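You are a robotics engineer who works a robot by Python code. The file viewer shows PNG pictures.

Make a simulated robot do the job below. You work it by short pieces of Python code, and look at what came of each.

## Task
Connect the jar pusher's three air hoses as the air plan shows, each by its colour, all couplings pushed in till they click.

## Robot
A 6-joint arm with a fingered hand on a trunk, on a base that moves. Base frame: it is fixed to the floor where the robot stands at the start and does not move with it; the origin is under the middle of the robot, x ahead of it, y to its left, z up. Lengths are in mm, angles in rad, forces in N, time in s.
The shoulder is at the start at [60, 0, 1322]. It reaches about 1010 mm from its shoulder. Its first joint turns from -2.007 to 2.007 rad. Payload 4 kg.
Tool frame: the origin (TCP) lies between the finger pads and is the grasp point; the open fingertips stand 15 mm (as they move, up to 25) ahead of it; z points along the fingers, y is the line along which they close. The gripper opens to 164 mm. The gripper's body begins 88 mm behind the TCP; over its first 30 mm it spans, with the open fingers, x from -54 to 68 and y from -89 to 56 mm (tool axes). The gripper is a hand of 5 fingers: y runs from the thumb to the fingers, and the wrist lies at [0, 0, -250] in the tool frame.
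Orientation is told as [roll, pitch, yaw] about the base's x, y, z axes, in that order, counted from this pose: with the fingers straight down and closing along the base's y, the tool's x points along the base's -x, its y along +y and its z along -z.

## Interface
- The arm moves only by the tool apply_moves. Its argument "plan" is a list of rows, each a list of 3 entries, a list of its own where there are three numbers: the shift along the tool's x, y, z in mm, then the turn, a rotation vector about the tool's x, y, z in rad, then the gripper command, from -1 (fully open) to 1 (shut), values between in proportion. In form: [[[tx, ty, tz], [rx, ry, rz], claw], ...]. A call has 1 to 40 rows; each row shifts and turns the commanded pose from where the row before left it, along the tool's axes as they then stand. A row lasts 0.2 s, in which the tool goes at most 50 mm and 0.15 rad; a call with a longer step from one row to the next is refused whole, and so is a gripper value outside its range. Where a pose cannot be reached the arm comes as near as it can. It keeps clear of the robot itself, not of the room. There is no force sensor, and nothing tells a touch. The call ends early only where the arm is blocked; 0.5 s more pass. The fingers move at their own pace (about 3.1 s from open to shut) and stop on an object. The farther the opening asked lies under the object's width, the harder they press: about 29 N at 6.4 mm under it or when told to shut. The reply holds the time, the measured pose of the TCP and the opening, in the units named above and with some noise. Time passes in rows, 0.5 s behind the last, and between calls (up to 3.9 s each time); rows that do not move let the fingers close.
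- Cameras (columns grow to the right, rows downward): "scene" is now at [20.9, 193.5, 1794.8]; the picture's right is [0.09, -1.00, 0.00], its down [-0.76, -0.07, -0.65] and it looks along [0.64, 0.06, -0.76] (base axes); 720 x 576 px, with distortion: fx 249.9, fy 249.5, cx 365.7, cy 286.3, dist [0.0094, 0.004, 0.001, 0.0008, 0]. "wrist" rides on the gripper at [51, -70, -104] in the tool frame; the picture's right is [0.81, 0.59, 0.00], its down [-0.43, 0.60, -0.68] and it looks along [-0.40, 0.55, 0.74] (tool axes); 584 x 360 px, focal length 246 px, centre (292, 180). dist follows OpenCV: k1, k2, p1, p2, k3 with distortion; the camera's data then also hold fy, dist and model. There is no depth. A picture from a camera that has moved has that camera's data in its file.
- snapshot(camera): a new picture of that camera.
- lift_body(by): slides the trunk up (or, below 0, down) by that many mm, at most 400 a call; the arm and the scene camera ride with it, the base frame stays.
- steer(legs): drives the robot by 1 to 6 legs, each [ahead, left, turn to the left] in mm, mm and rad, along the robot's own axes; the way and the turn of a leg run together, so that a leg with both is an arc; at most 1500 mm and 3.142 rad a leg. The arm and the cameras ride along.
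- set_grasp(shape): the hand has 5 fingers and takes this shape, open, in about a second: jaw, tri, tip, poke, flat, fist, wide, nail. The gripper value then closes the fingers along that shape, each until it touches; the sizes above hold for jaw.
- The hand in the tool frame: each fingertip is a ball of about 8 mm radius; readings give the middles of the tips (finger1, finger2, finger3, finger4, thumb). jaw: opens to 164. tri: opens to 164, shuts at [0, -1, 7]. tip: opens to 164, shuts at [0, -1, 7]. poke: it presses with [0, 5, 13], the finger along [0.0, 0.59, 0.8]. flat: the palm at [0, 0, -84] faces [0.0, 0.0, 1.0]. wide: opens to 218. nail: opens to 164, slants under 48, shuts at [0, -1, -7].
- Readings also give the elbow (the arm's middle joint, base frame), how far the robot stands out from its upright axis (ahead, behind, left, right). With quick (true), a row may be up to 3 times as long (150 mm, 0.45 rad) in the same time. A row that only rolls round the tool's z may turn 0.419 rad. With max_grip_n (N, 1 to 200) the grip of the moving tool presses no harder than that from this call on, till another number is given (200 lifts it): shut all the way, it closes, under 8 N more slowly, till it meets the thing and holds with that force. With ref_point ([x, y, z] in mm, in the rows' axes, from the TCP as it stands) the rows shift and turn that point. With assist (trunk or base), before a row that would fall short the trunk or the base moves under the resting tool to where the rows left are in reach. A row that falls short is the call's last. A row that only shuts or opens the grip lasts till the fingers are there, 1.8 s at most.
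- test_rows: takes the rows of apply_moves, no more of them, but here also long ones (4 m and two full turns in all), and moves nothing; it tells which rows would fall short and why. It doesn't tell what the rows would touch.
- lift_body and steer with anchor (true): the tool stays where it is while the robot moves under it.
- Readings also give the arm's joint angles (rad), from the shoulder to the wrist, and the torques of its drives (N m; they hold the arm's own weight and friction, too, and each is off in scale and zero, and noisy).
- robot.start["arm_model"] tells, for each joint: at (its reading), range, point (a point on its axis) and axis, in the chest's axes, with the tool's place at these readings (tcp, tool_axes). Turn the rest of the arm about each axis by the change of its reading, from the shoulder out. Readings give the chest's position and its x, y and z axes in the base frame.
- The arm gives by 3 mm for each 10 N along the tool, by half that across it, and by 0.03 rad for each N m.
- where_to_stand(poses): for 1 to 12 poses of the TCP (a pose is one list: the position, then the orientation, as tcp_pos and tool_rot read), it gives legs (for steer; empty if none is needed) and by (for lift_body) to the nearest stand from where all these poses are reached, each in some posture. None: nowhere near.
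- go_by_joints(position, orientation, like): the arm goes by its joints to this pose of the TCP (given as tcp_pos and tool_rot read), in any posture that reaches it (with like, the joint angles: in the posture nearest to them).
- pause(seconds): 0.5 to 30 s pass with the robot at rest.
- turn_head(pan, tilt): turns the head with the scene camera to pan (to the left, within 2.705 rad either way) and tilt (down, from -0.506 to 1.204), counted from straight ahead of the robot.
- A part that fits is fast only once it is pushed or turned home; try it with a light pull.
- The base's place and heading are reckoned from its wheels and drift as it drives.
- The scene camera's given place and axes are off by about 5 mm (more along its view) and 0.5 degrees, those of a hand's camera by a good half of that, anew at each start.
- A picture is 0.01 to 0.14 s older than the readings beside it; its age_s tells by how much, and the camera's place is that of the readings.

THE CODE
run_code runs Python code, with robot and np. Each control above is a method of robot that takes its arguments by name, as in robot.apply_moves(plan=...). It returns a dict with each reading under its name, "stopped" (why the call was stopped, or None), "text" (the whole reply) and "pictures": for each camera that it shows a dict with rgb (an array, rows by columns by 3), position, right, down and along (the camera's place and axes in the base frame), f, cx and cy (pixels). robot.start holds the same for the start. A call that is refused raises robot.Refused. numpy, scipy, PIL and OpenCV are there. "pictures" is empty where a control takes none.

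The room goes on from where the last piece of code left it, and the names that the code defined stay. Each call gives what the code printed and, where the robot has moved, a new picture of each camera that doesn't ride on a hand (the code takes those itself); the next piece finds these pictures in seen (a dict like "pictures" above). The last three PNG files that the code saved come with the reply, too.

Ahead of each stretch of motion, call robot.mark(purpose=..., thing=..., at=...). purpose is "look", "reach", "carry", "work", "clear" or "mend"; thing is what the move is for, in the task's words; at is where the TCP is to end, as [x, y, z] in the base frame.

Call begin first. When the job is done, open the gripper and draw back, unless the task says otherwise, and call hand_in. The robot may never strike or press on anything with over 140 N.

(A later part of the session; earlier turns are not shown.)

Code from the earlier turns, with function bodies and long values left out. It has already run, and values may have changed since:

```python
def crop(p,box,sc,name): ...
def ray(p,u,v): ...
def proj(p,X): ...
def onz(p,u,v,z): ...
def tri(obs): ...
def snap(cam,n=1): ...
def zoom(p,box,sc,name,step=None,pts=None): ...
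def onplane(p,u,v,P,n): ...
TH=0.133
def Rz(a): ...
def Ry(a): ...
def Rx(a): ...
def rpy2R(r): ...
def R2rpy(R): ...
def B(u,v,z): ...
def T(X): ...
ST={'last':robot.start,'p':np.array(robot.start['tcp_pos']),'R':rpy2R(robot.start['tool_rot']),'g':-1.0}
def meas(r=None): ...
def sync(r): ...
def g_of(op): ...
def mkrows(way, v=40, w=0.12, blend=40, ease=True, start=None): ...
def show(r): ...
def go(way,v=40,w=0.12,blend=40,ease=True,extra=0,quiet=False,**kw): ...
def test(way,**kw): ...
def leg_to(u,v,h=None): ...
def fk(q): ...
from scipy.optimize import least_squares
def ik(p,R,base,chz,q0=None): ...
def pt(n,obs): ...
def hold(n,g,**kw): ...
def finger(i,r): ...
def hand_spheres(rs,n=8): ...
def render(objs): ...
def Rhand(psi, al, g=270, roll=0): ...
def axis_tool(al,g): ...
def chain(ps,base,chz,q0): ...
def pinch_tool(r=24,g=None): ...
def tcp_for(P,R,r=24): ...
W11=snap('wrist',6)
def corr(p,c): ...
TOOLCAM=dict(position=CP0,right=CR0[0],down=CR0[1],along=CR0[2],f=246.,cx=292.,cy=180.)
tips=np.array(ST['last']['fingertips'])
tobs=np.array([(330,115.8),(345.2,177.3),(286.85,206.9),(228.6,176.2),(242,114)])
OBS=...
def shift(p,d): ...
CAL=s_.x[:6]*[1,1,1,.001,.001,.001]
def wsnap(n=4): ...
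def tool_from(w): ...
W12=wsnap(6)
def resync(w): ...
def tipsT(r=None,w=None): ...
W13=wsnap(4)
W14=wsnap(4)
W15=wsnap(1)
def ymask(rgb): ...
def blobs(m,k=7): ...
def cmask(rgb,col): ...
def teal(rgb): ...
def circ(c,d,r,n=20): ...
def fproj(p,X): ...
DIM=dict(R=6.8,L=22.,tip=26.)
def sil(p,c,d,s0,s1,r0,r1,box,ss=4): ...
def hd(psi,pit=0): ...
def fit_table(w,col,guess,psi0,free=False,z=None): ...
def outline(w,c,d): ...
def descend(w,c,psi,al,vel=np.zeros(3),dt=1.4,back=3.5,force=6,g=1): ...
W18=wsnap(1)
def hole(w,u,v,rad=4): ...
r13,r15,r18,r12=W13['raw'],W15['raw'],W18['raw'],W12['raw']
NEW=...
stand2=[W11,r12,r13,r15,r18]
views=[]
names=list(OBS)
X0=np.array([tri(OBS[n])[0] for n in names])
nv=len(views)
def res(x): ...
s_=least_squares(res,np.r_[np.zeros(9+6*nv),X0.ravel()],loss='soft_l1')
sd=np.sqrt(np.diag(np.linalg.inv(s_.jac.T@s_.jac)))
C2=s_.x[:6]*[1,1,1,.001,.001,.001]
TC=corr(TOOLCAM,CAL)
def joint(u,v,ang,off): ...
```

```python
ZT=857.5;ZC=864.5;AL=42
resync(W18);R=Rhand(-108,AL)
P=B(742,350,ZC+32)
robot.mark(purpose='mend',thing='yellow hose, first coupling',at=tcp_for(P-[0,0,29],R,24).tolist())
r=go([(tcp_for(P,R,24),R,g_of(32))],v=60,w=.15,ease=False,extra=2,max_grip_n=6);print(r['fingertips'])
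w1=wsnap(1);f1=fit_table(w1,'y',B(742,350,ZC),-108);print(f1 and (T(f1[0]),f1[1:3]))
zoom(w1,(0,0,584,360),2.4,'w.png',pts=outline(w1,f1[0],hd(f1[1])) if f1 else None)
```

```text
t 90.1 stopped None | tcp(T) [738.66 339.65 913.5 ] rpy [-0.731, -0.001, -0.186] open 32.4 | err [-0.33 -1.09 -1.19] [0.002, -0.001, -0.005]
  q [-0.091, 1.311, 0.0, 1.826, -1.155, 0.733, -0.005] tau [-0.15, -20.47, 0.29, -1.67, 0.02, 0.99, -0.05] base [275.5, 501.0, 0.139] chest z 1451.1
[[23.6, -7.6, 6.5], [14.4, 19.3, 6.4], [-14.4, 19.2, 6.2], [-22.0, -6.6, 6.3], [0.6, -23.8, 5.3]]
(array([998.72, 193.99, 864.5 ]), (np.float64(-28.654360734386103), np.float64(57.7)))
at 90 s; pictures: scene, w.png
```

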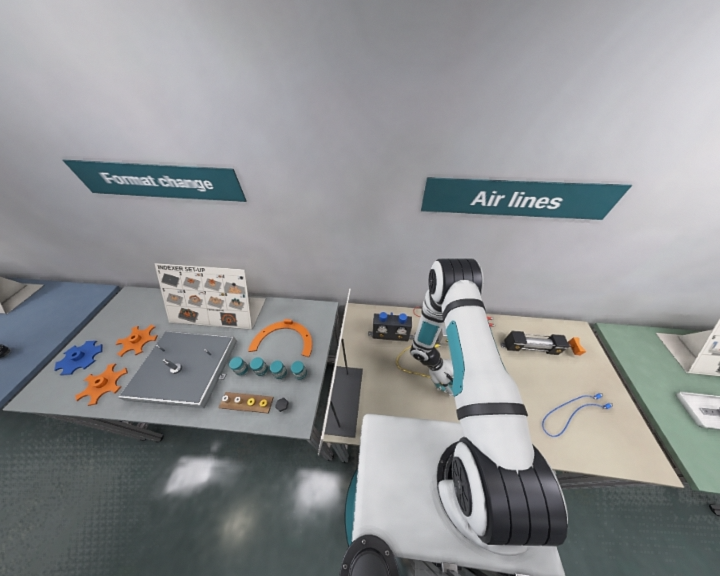

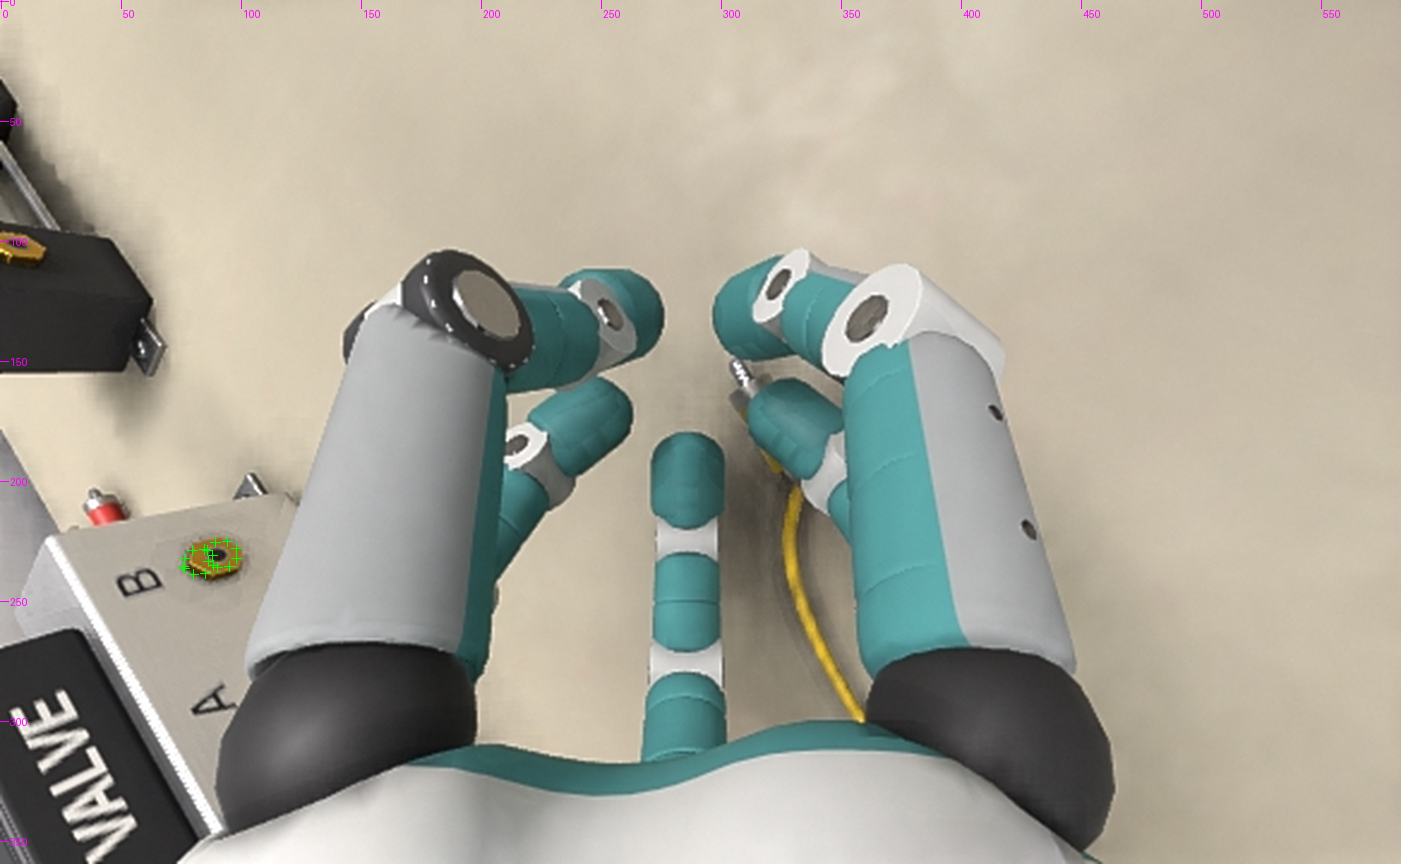

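```python
wa=wsnap(1);wb=wsnap(1)
zoom(wa,(280,120,350,210),10,'a.png',step=5);zoom(wb,(280,120,350,210),10,'b.png',step=5)
print(T(onz(w1,305.7,148.5,ZC)))
```

```text
[733.79 326.34 864.5 ]
at 94 s; pictures: a.png, b.png
```

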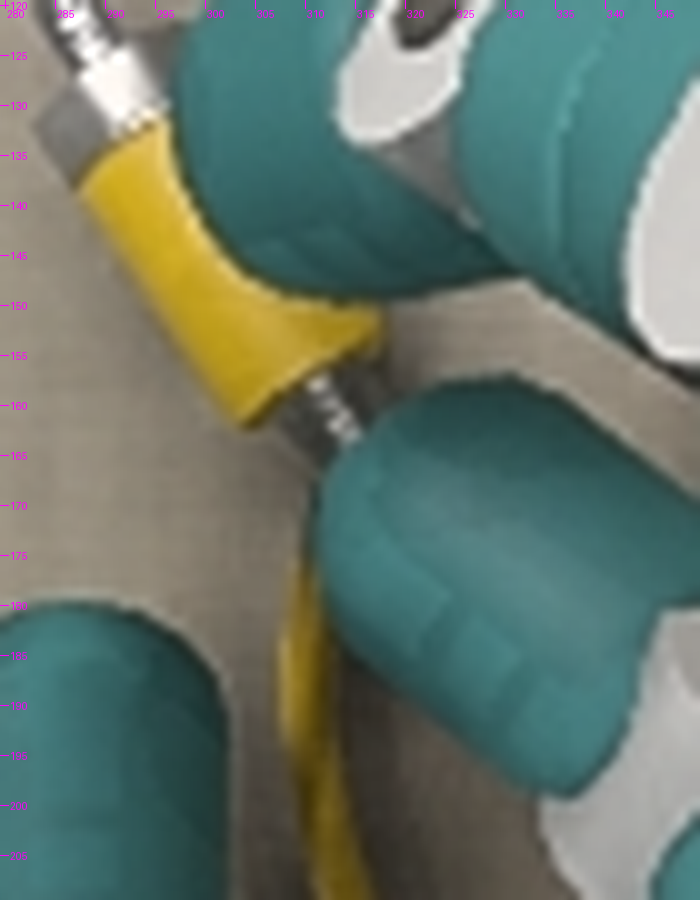

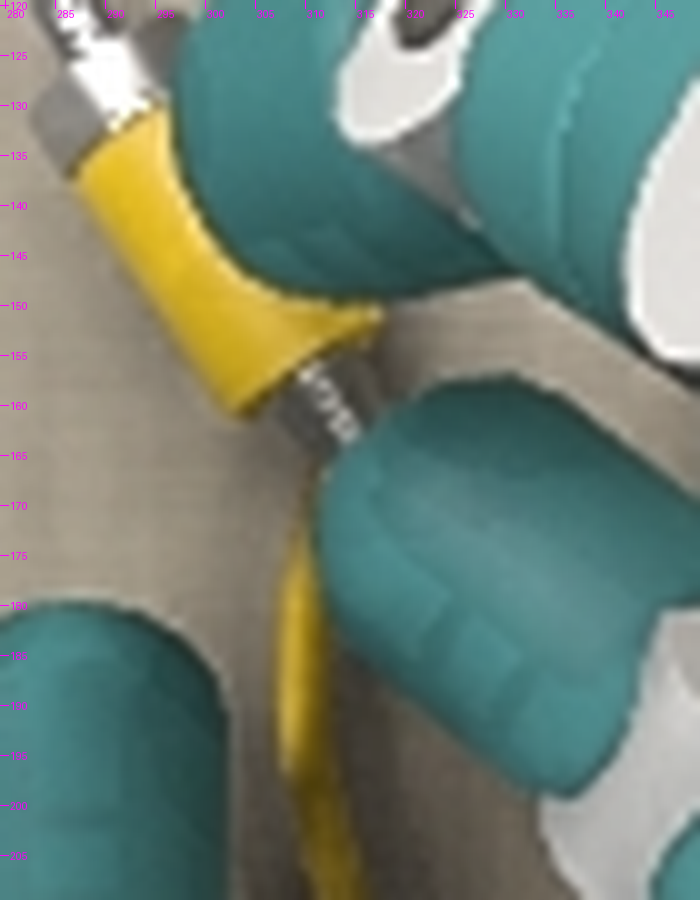

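```python
def fit_near(w,col,guess,psi0,maxd=90):
    m=cmask(w['rgb'],col);k=max(3,int(246*5/((guess-w['position'])@w['along']))|1)
    bl=[c for c,a in blobs(m.astype(np.uint8),k) if a>25 and np.linalg.norm(onz(w,*c,ZC)-guess)<maxd]
    if not bl: return None
    c=min(bl,key=lambda c:np.linalg.norm(onz(w,*c,ZC)-guess));return fit_table(w,col,onz(w,*c,ZC),psi0)
fa=fit_near(wb,'y',B(735,325,ZC),-100);print(T(fa[0]),fa[1:3])
w1=wsnap(1);f1=fit_near(w1,'y',fa[0]+25*hd(fa[1]),fa[1]);print(T(f1[0]),f1[1:3])
vel=(f1[0]-fa[0])/4.1;print('vel',T(vel))
resync(w1);R=Rhand(f1[1],AL);right=hd(f1[1]-90)
P=f1[0]+vel*2.6-3.5*hd(f1[1])+7*right;P[2]=ZC+20
r=go([(tcp_for(P,R,24),R,None)],v=25,ease=False)
w2=wsnap(1);f2=fit_near(w2,'y',f1[0]+vel*1.3,f1[1],30);print(T(f2[0]),f2[1:3])
if f2[2]<45 and abs(f2[1]-f1[1])<10:
    resync(w2);R=Rhand(f2[1],AL);P=f2[0]+vel*1.0-3.5*hd(f2[1]);P[2]=866.0
    tgt=tcp_for(P,R,24)
    r=go([(tgt+[0,0,13],R,None),(tgt,R,None)],v=9,blend=1,ease=False);print(r['fingertips'],tipsT()[1:3])
    W19=wsnap(1);zoom(W19,(220,100,370,250),7,'w.png')
zoom(w2,(220,100,370,250),7,'a.png',pts=outline(w2,f2[0],hd(f2[1])))
```

```text
[733.54 323.03 864.5 ] (np.float64(-99.96706473806137), np.float64(71.4))
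[732.76 319.59 864.5 ] (np.float64(-99.10428889511842), np.float64(59.2))
vel [-0.19 -0.84  0.  ]
t 95.9 stopped None | tcp(T) [723.1  312.27 904.  ] rpy [-0.731, 0.002, -0.027] open 32.6 | err [-1.26 -0.07  1.31] [0.002, 0.002, -0.001]
  q [-0.045, 1.333, 0.0, 1.908, -1.475, 0.716, 0.152] tau [0.51, -20.7, 0.17, -0.41, 0.07, 1.07, -0.04] base [275.5, 500.9, 0.139] chest z 1451.6
[731.48 312.05 864.5 ] (np.float64(-99.60336447974612), np.float64(13.3))
t 97.2 stopped None | tcp(T) [731.58 304.78 884.  ] rpy [-0.732, -0.001, -0.032] open 32.6 | err [ 1.33 -0.27 -0.19] [0.001, -0.001, 0.003]
  q [-0.021, 1.389, 0.0, 1.841, -1.485, 0.719, 0.136] tau [0.28, -18.47, 0.62, -1.03, -0.02, 0.27, -0.01] base [275.5, 501.0, 0.139] chest z 1451.8
[[23.6, -7.6, 6.5], [13.3, 17.1, 6.0], [-14.4, 16.6, 6.4], [-23.5, -7.0, 6.7], [0.6, -23.8, 5.3]] [[719.9  315.55 868.09]
 [747.12 310.37 868.16]]
at 97 s; pictures: scene, w.png, a.png
```

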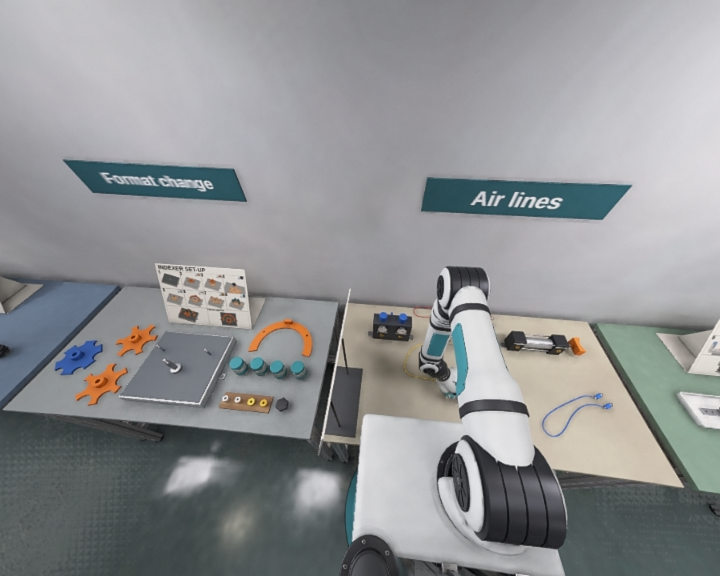

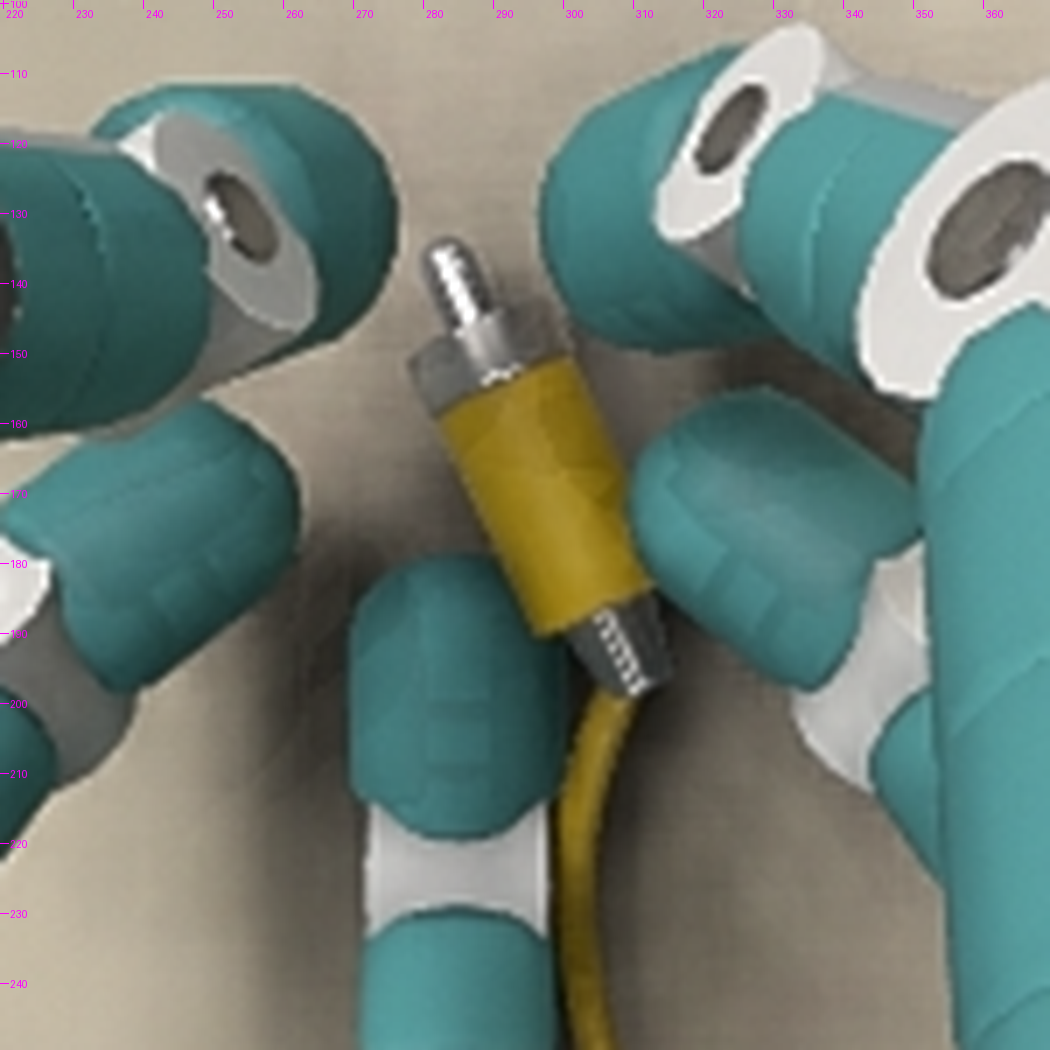

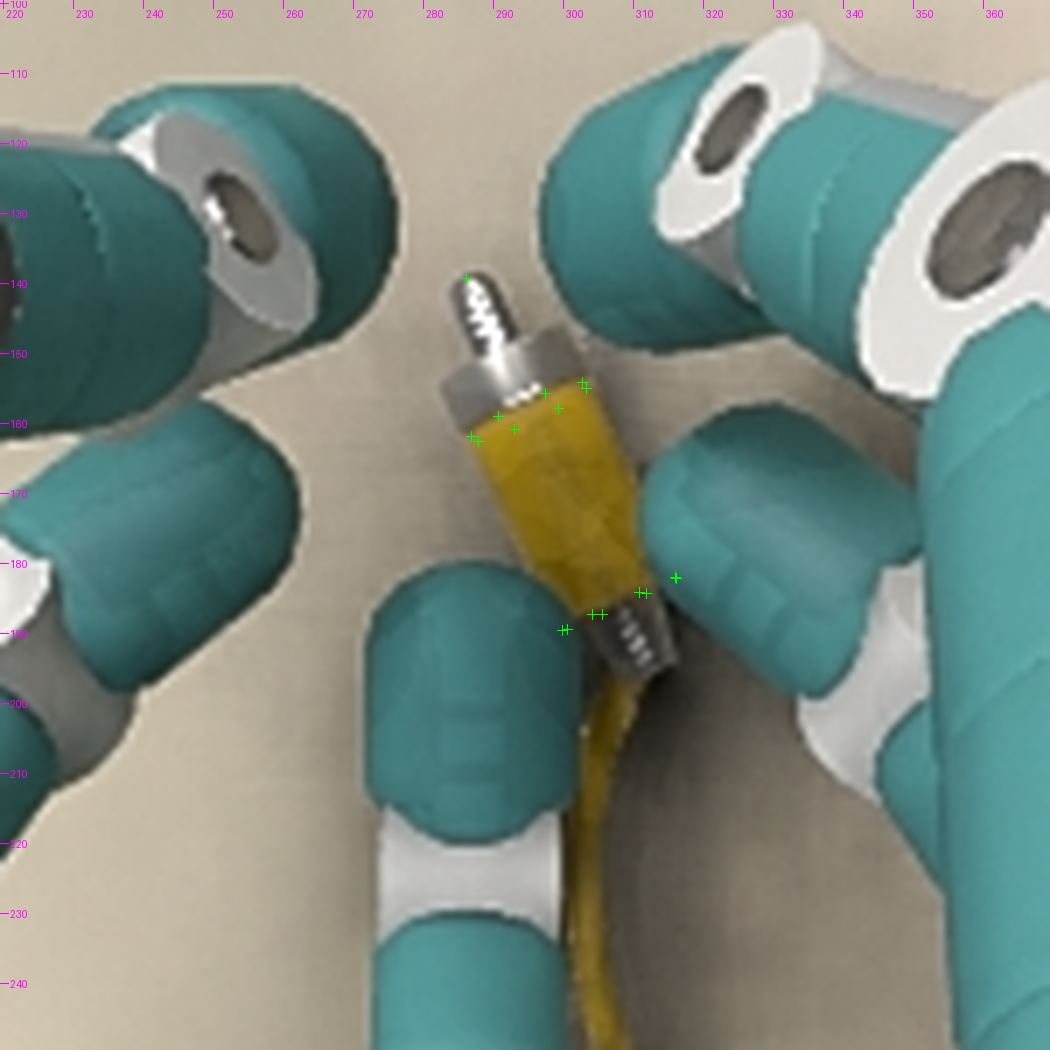

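```python
def inhand(w,f,rr=None):
    p,R=tool_from(w);tp=np.array((rr or ST['last'])['fingertips']);mid=p+R@((tp[1]+tp[2])/2);d=hd(f[1])
    return dict(ahead_of_rear=round(float((mid-f[0])@d+DIM['L']/2),1),left=round(float((f[0]-mid)@hd(f[1]+90)),1),tipz=round(float(mid[2]),1))
W20=wsnap(1)
for w in (W19,W20):
    f=fit_near(w,'y',f2[0],f2[1],40);print(T(f[0]),f[1:3],inhand(w,f), fit_table(w,'y',f[0],f[1],free=True)[3])
zoom(W20,(220,100,370,250),7,'w.png')
```

```text
[731.99 305.77 864.5 ] (np.float64(-101.28734231437801), np.float64(13.2)) {'ahead_of_rear': 3.8, 'left': 1.1, 'tipz': 869.7} [ 6.67 21.47]
[731.96 305.79 864.5 ] (np.float64(-100.72137888101281), np.float64(13.8)) {'ahead_of_rear': 3.8, 'left': 1.0, 'tipz': 869.7} [ 6.68 21.49]
at 97 s; pictures: w.png
```

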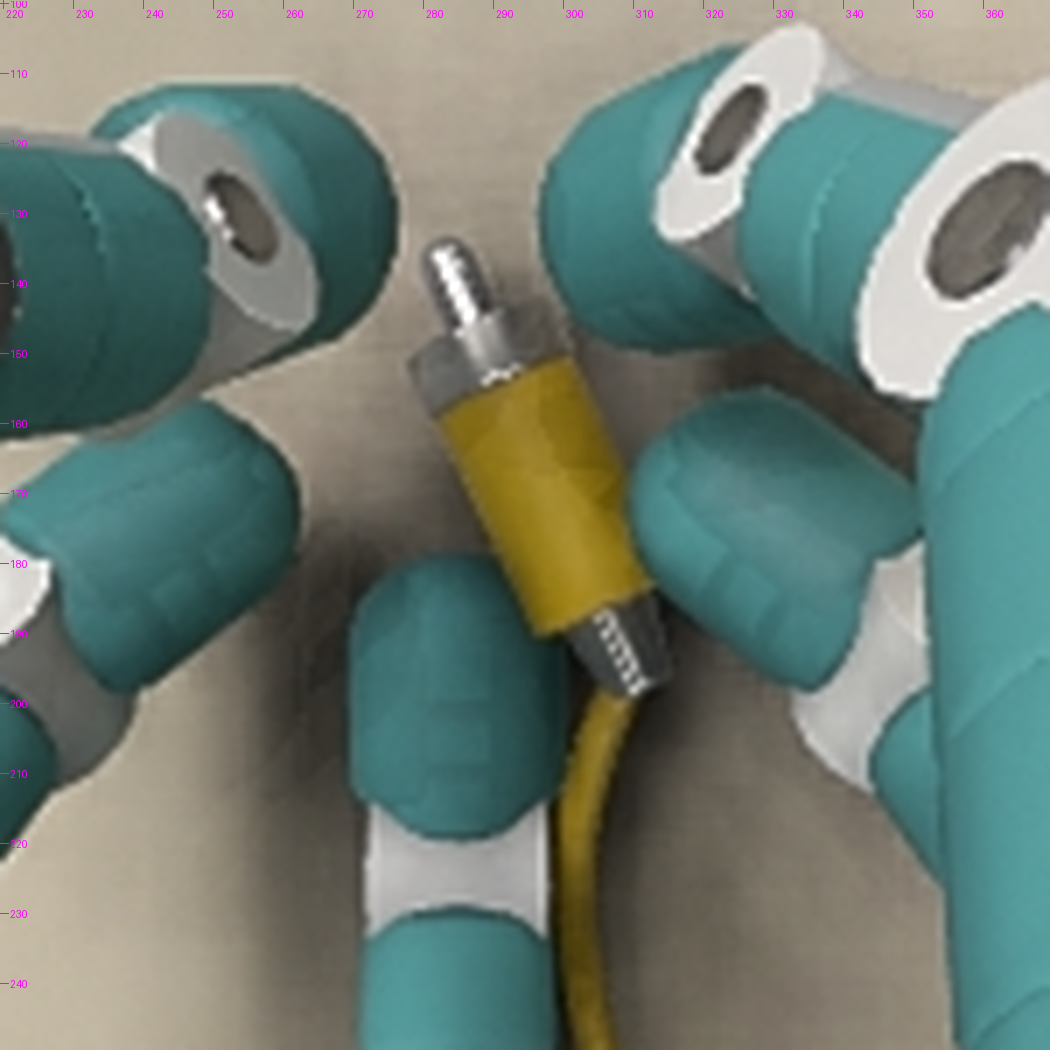

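```python
robot.mark(purpose='reach',thing='yellow hose, first coupling',at=(ST['p']+[0,0,-1]).tolist())
r=go([(ST['p']+[0,0,-1],None,g_of(24))],ease=False,extra=3,max_grip_n=6);print(r['fingertips'],tipsT()[1:3])
W21=wsnap(1);f=fit_near(W21,'y',f2[0],f2[1],40);print(T(f[0]),f[1:3],inhand(W21,f), fit_table(W21,'y',f[0],f[1],free=True)[3])
zoom(W21,(220,100,370,250),7,'w.png')
```

```text
t 99.5 stopped None | tcp(T) [729.75 303.21 882.8 ] rpy [-0.734, -0.003, -0.039] open 24.3 | err [-0.49 -1.85 -0.39] [-0.001, -0.003, -0.004]
  q [-0.017, 1.395, 0.0, 1.833, -1.478, 0.721, 0.133] tau [-0.8, -18.75, 0.3, -1.0, 0.08, -0.6, -0.14] base [275.5, 500.9, 0.139] chest z 1451.7
[[18.6, -5.6, 5.8], [12.9, 13.8, 5.5], [-12.8, 14.3, 6.0], [-18.5, -5.8, 5.7], [-0.3, -20.8, 5.2]] [[718.21 311.87 869.43]
 [743.53 307.51 868.8 ]]
[731.58 302.83 864.5 ] (np.float64(-100.39572356935538), np.float64(10.9)) {'ahead_of_rear': 2.8, 'left': 0.8, 'tipz': 868.8} [ 6.57 21.33]
at 99 s; pictures: scene, w.png
```

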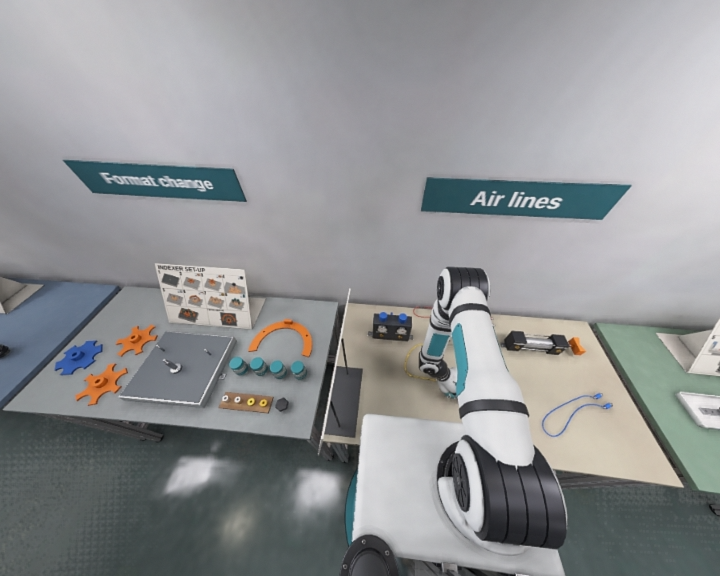

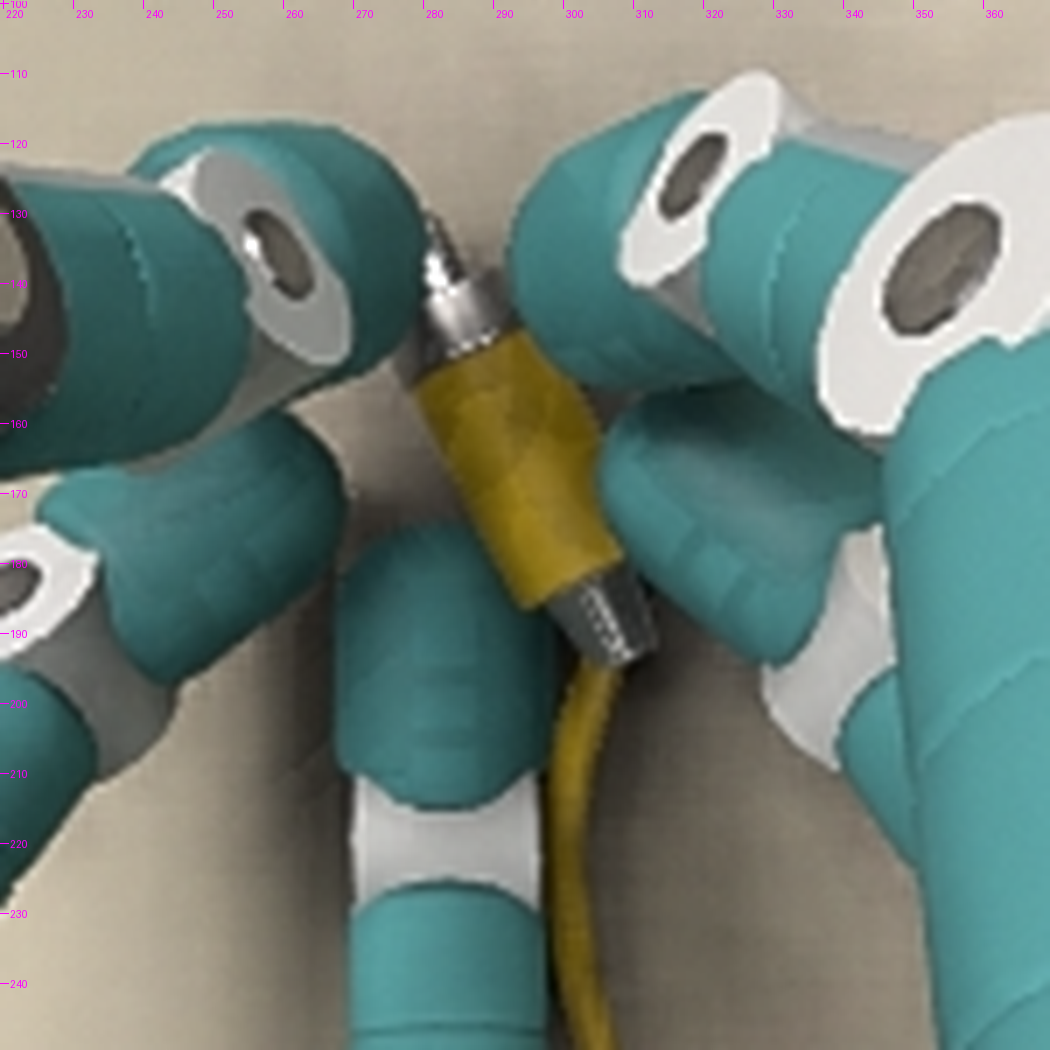

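```python
robot.mark(purpose='carry',thing='yellow hose, first coupling',at=(ST['p']+[0,0,25]).tolist())
r=go([(ST['p']+[0,0,25],None,None)],v=8,ease=False);print(r['fingertips'],tipsT()[1:3])
W22=wsnap(2)
zoom(W22,(220,100,370,250),7,'w.png')
```

```text
t 100.8 stopped None | tcp(T) [728.6  302.86 905.4 ] rpy [-0.731, 0.0, -0.04] open 25.0 | err [-1.65 -2.19 -2.79] [0.002, -0.0, -0.005]
  q [-0.017, 1.328, 0.0, 1.895, -1.475, 0.719, 0.126] tau [-0.23, -20.08, 0.15, -1.11, 0.25, 1.09, -0.14] base [275.5, 501.0, 0.139] chest z 1451.6
[[18.6, -5.6, 5.8], [13.1, 18.2, 7.5], [-12.2, 19.4, 8.2], [-18.5, -5.8, 5.7], [-0.3, -20.8, 5.2]] [[717.16 313.53 887.67]
 [742.16 309.59 886.34]]
at 101 s; pictures: scene, w.png
```

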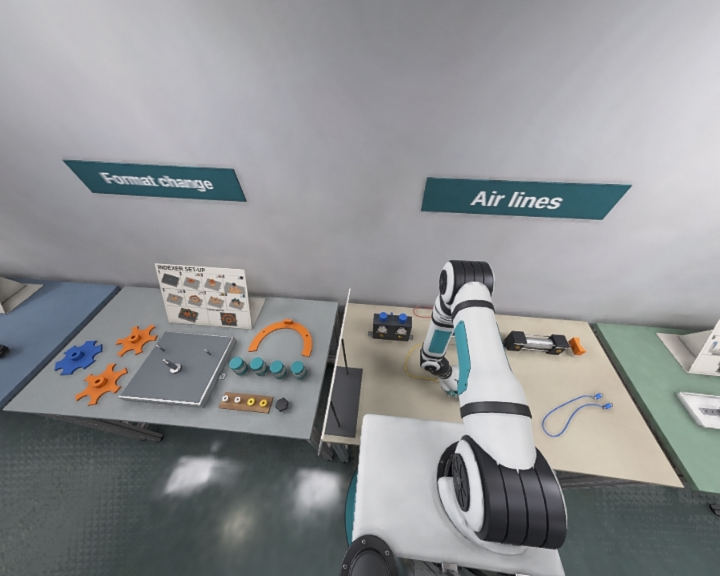

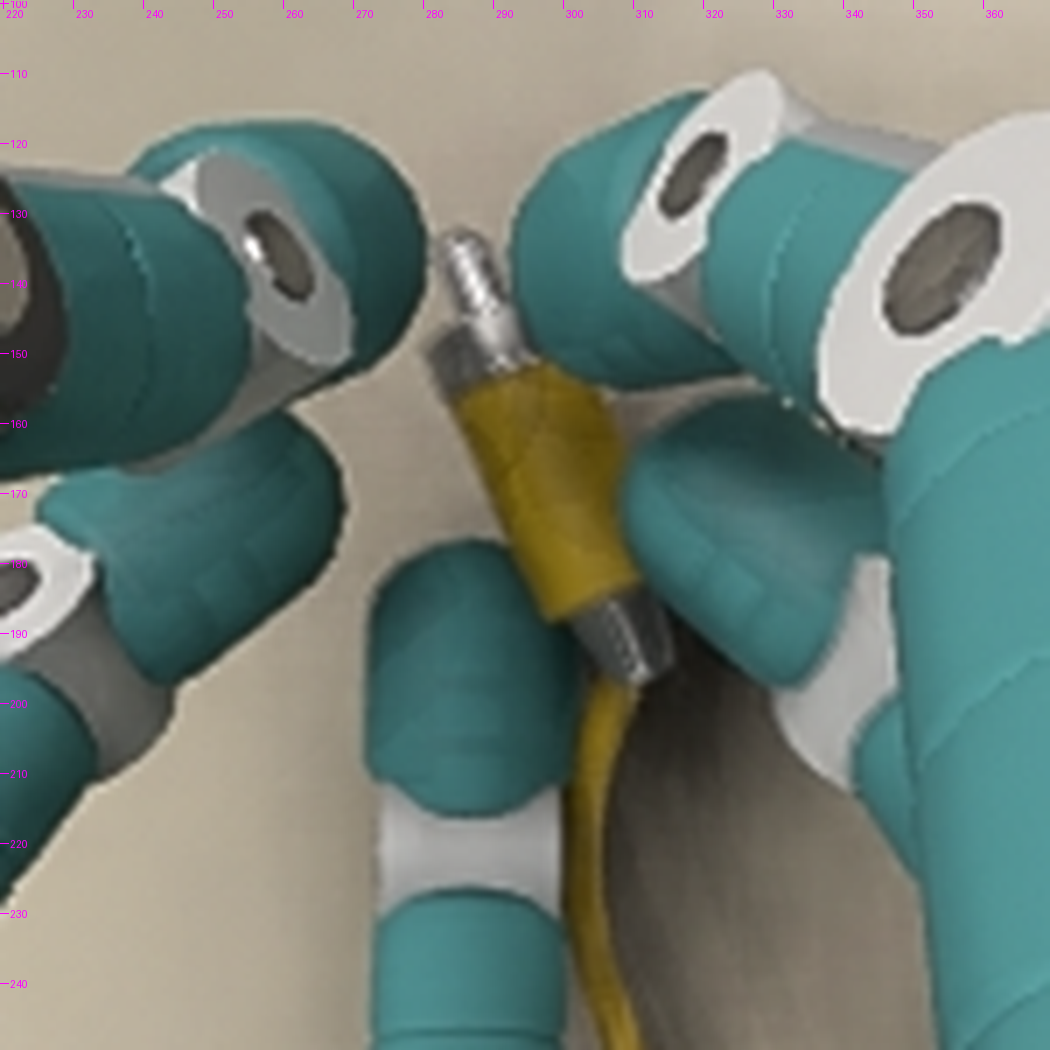

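```python
S22=snap('scene',3);zoom(S22,(360,290,520,420),8,'a.png');zoom(W22,(0,0,584,360),2.4,'w.png')
base=[*B(270,-90,0)[:2],TH+0.75]
p1=B(706,102,935);R1=Rhand(-57,AL)
q0=ik(B(790,303,935),Rhand(-100,AL),ST['last']['robot x, y, heading'],1451)[0];print(q0)
for o in chain([(p1,R1),(B(820,40,935),Rhand(0,AL)),(B(920,40,920),Rhand(0,AL))],base,1451,q0):print(*o)
for o in chain([(p1,R1),(B(820,40,935),Rhand(0,AL,roll=-12)),(B(920,40,920),Rhand(0,AL,roll=-12))],base,1451,q0):print(*o)
base=[*B(200,-150,0)[:2],TH+0.75]
for o in chain([(p1+B(-70,-60,0),R1),(B(820,40,935),Rhand(0,AL)),(B(920,40,920),Rhand(0,AL))],base,1451,q0):print(*o)
```

```text
[-0.01  1.27  0.    1.79 -1.29  0.75 -0.12]
[0.49, 1.25, 0.0, 1.98, -2.9, 0.82, 0.03] minlim -0.04 jump 0.15 err 0 elbow [649.0, 39.0, 1527.0] wrist [653.0, 40.0, 1121.0]
[0.55, 1.32, 0.0, 1.67, -2.9, 0.59, -0.05] minlim -0.04 jump 0.03 err 0 elbow [658.0, 20.0, 1500.0] wrist [753.0, 40.0, 1106.0]
[0.39, 1.26, 0.0, 1.94, -2.58, 0.81, -0.26] minlim 0.28 jump 0.12 err 0 elbow [639.0, 73.0, 1523.0] wrist [653.0, 79.0, 1117.0]
[0.46, 1.34, 0.0, 1.63, -2.52, 0.62, -0.45] minlim 0.28 jump 0.03 err 0 elbow [652.0, 49.0, 1494.0] wrist [753.0, 79.0, 1102.0]
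[0.4, 1.27, 0.0, 1.75, -2.73, 0.62, -0.07] minlim 0.13 jump 0.14 err 0 elbow [571.0, 10.0, 1517.0] wrist [653.0, 40.0, 1121.0]
[0.46, 1.4, 0.0, 1.38, -2.64, 0.4, -0.25] minlim 0.13 jump 0.04 err 0 elbow [583.0, -10.0, 1472.0] wrist [753.0, 40.0, 1106.0]
at 101 s; pictures: a.png, w.png
```

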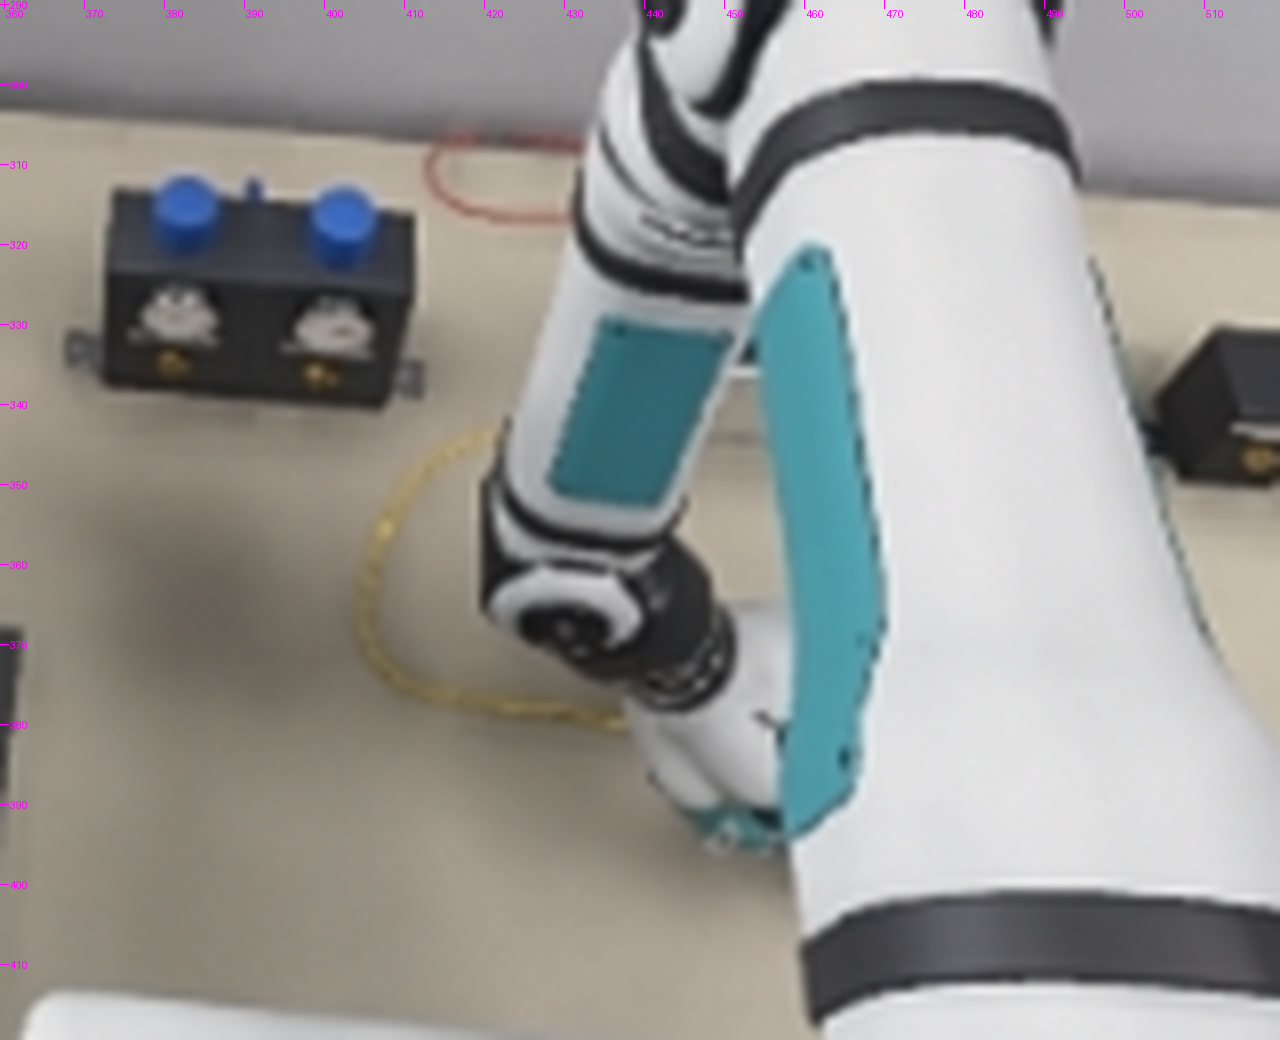

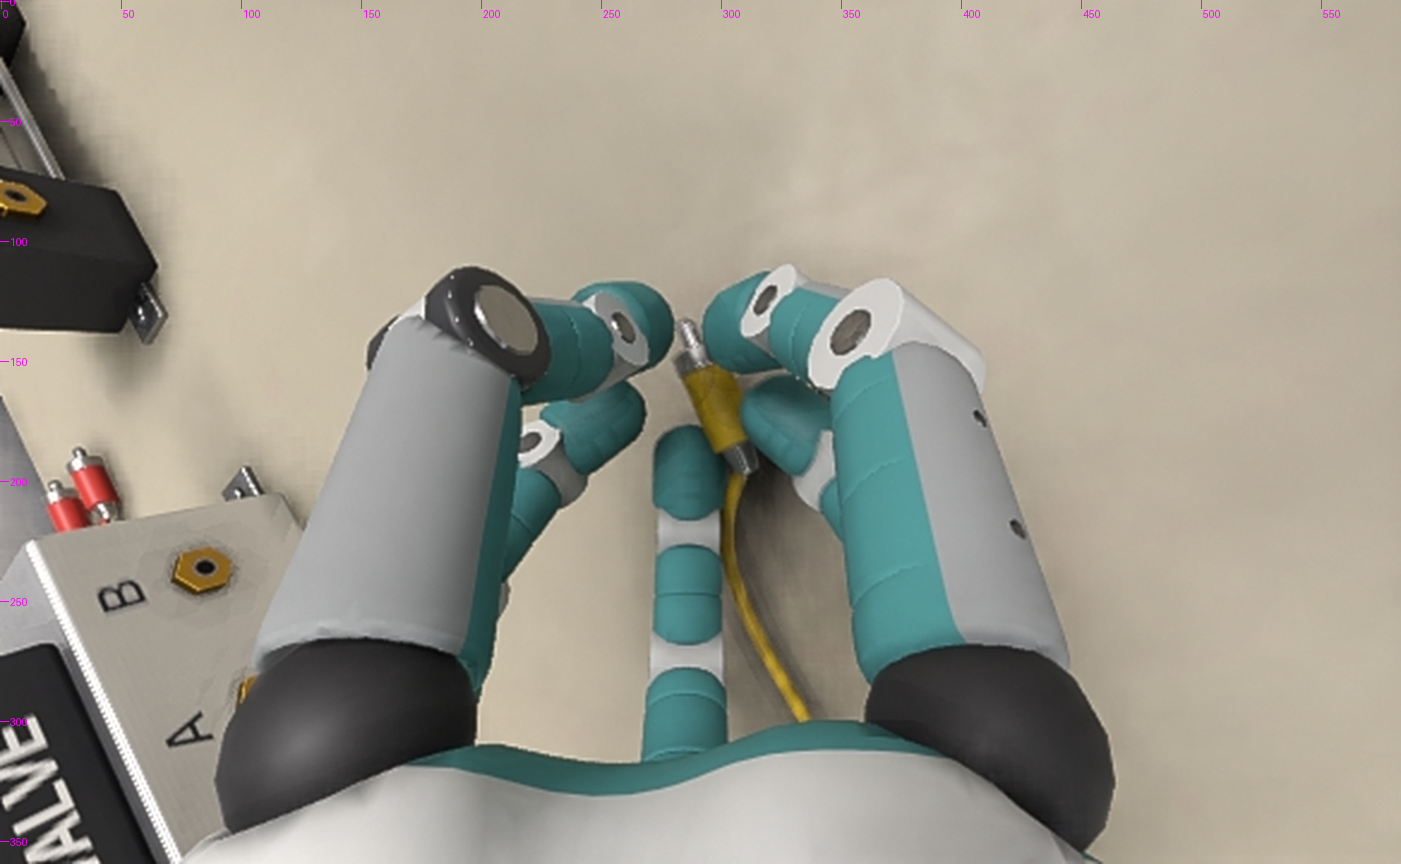

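```python
def steer_to(u,v,h,**kw):
    b0=ST['last']['robot x, y, heading'];pc,Rc=ST['p'],ST['R']
    r=robot.steer(legs=[leg_to(u,v,TH+h)],**kw);ST['last']=r;b1=r['robot x, y, heading']
    if not kw.get('anchor'):
        Rr=Rz(b1[2]-b0[2]);ST['p']=Rr@(pc-[b0[0],b0[1],0])+[b1[0],b1[1],0];ST['R']=Rr@Rc
    show(r);print('  base(T)',T([*b1[:2],0]),b1[2]-TH);return r
robot.mark(purpose='carry',thing='yellow hose, first coupling, to PUSH',at=B(850,40,920).tolist())
r=go([(B(810,245,945),Rhand(-92,AL),None)],v=30)
r=steer_to(215,-150,0.8)
W23=wsnap(1);print(r['fingertips'])
r=go([(B(790,40,925),Rhand(0,AL),None)],v=25,w=0.1);print(r['fingertips'])
W24=wsnap(4);S24=snap('scene',3)
zoom(W24,(0,0,584,360),2.4,'w.png');zoom(W24,(220,100,370,250),7,'a.png')
```

```text
t 103.1 stopped None | tcp(T) [809.2  243.95 943.  ] rpy [-0.734, -0.003, 0.098] open 24.5 | err [-0.8  -1.05 -2.  ] [-0.001, -0.003, -0.0]
  q [0.122, 1.241, 0.0, 1.82, -1.569, 0.731, -0.115] tau [0.25, -22.03, 0.35, -3.0, 0.0, 0.9, -0.1] base [275.5, 500.9, 0.139] chest z 1451.6
t 123.8 stopped None | tcp(T) [698.18  27.26 943.1 ] rpy [-0.734, -0.002, 0.892] open 24.3 | err [-0.67  2.19 -1.9 ] [0.001, -0.002, 0.007]
  q [0.122, 1.243, 0.0, 1.819, -1.567, 0.731, -0.115] tau [-0.08, -21.83, 0.44, -3.17, 0.05, 0.95, -0.14] base [233.3, -126.6, 0.926] chest z 1451.3
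  base(T) [ 214.45 -156.42    0.  ] 0.793
[[18.6, -5.6, 5.8], [11.4, 15.8, 6.8], [-11.6, 16.5, 7.1], [-18.5, -5.8, 5.7], [-0.3, -20.8, 5.2]]
t 126.4 stopped None | tcp(T) [789.36  42.9  923.1 ] rpy [-0.74, 0.0, 1.71] open 24.6 | err [-0.64  2.9  -1.9 ] [0.001, -0.007, 0.006]
  q [0.396, 1.29, 0.0, 1.834, -2.74, 0.724, -0.007] tau [0.12, -23.01, 0.54, -2.92, -0.02, 1.06, -0.06] base [233.3, -126.4, 0.926] chest z 1451.3
[[18.6, -5.6, 5.8], [11.4, 15.8, 6.8], [-12.7, 16.0, 6.0], [-18.5, -5.8, 5.7], [-0.3, -20.8, 5.2]]
at 126 s; pictures: scene, w.png, a.png
```

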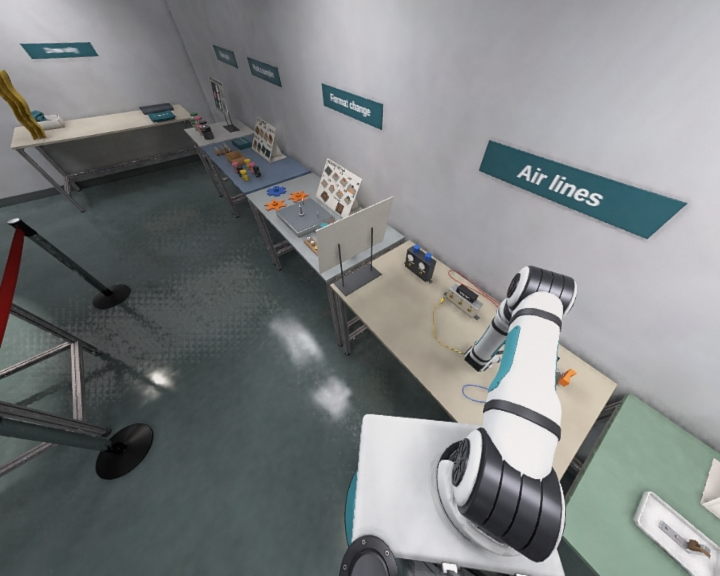

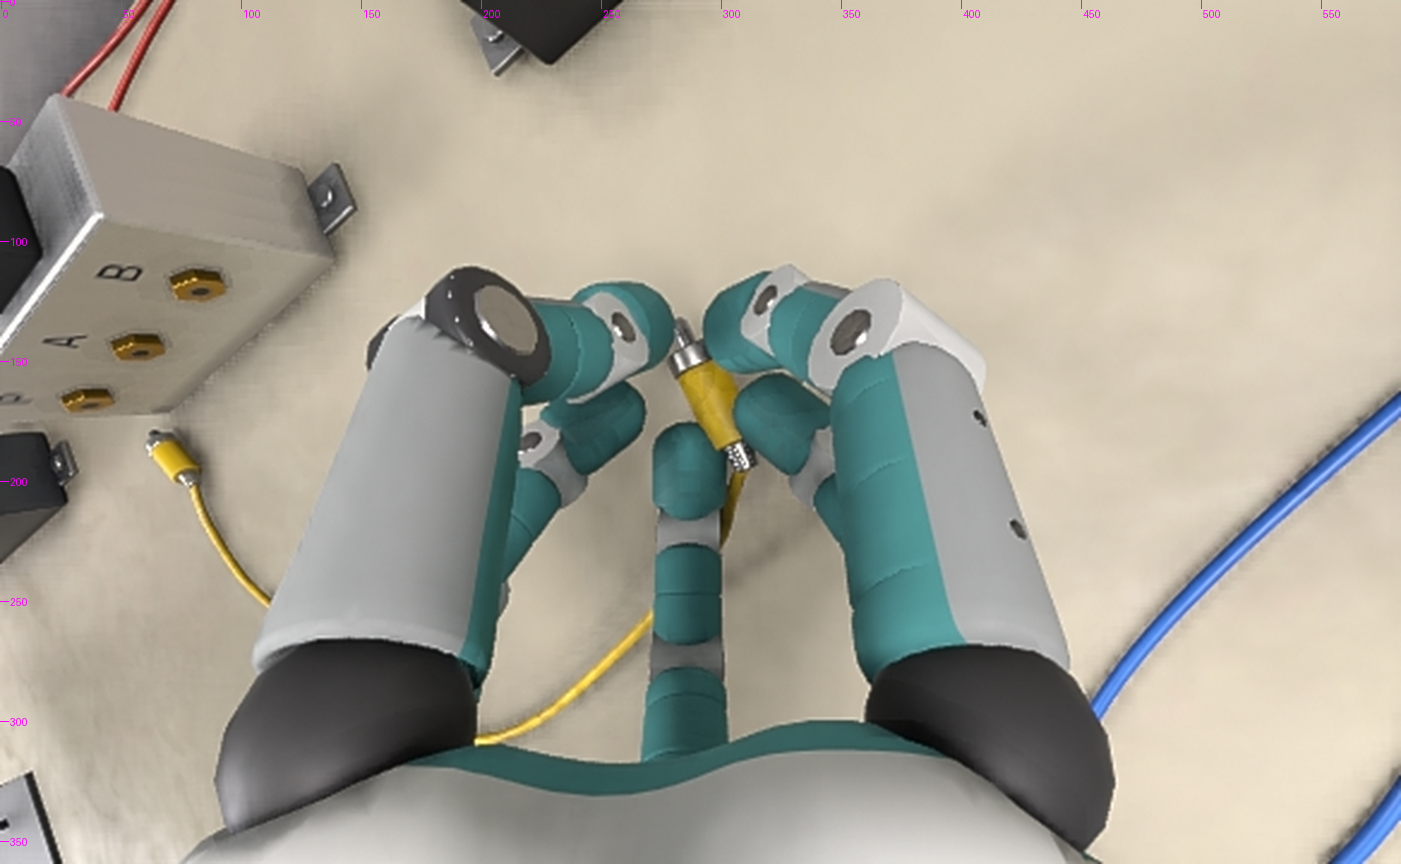

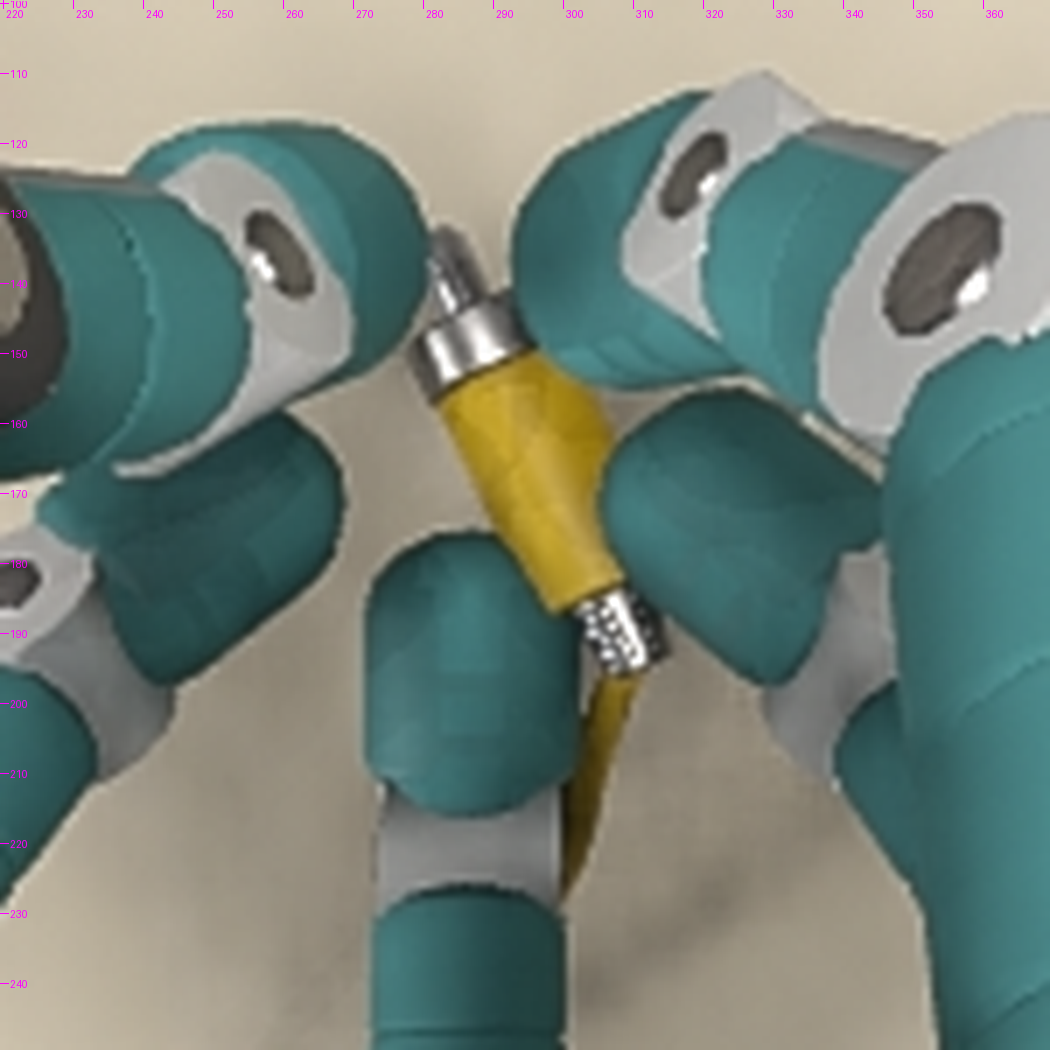

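```python
resync(W24);Ri=Rhand(0,AL)
r=go([(B(850,40,922),Ri,None)],v=25);W25=wsnap(3)
r=go([(B(890,40,922),Ri,None)],v=20);W26=wsnap(3);print(r['fingertips'])
pp=B(935,40,902)
zoom(W25,(160,0,400,220),5,'a.png',pts=fproj(W25,pp));zoom(W26,(200,30,380,220),6.5,'w.png',pts=fproj(W26,pp))
```

```text
t 128.3 stopped None | tcp(T) [850.48  39.77 921.8 ] rpy [-0.73, 0.001, 1.707] open 25.1 | err [ 0.48 -0.23 -0.2 ] [-0.001, 0.003, 0.003]
  q [0.456, 1.316, 0.0, 1.67, -2.731, 0.585, -0.091] tau [-0.18, -24.07, 0.33, -4.28, 0.01, 1.0, -0.06] base [233.3, -126.4, 0.926] chest z 1451.3
t 129.4 stopped None | tcp(T) [888.73  39.09 922.8 ] rpy [-0.726, 0.0, 1.707] open 24.9 | err [-1.27 -0.91  0.8 ] [-0.001, 0.007, 0.003]
  q [0.483, 1.347, 0.0, 1.546, -2.702, 0.496, -0.157] tau [-0.22, -24.98, 0.43, -5.08, -0.13, 0.97, -0.04] base [233.3, -126.4, 0.926] chest z 1452.3
[[18.6, -5.6, 5.8], [11.7, 15.5, 6.5], [-12.1, 15.8, 8.1], [-18.5, -5.8, 5.7], [-0.3, -20.8, 5.2]]
at 129 s; pictures: scene, a.png, w.png
```

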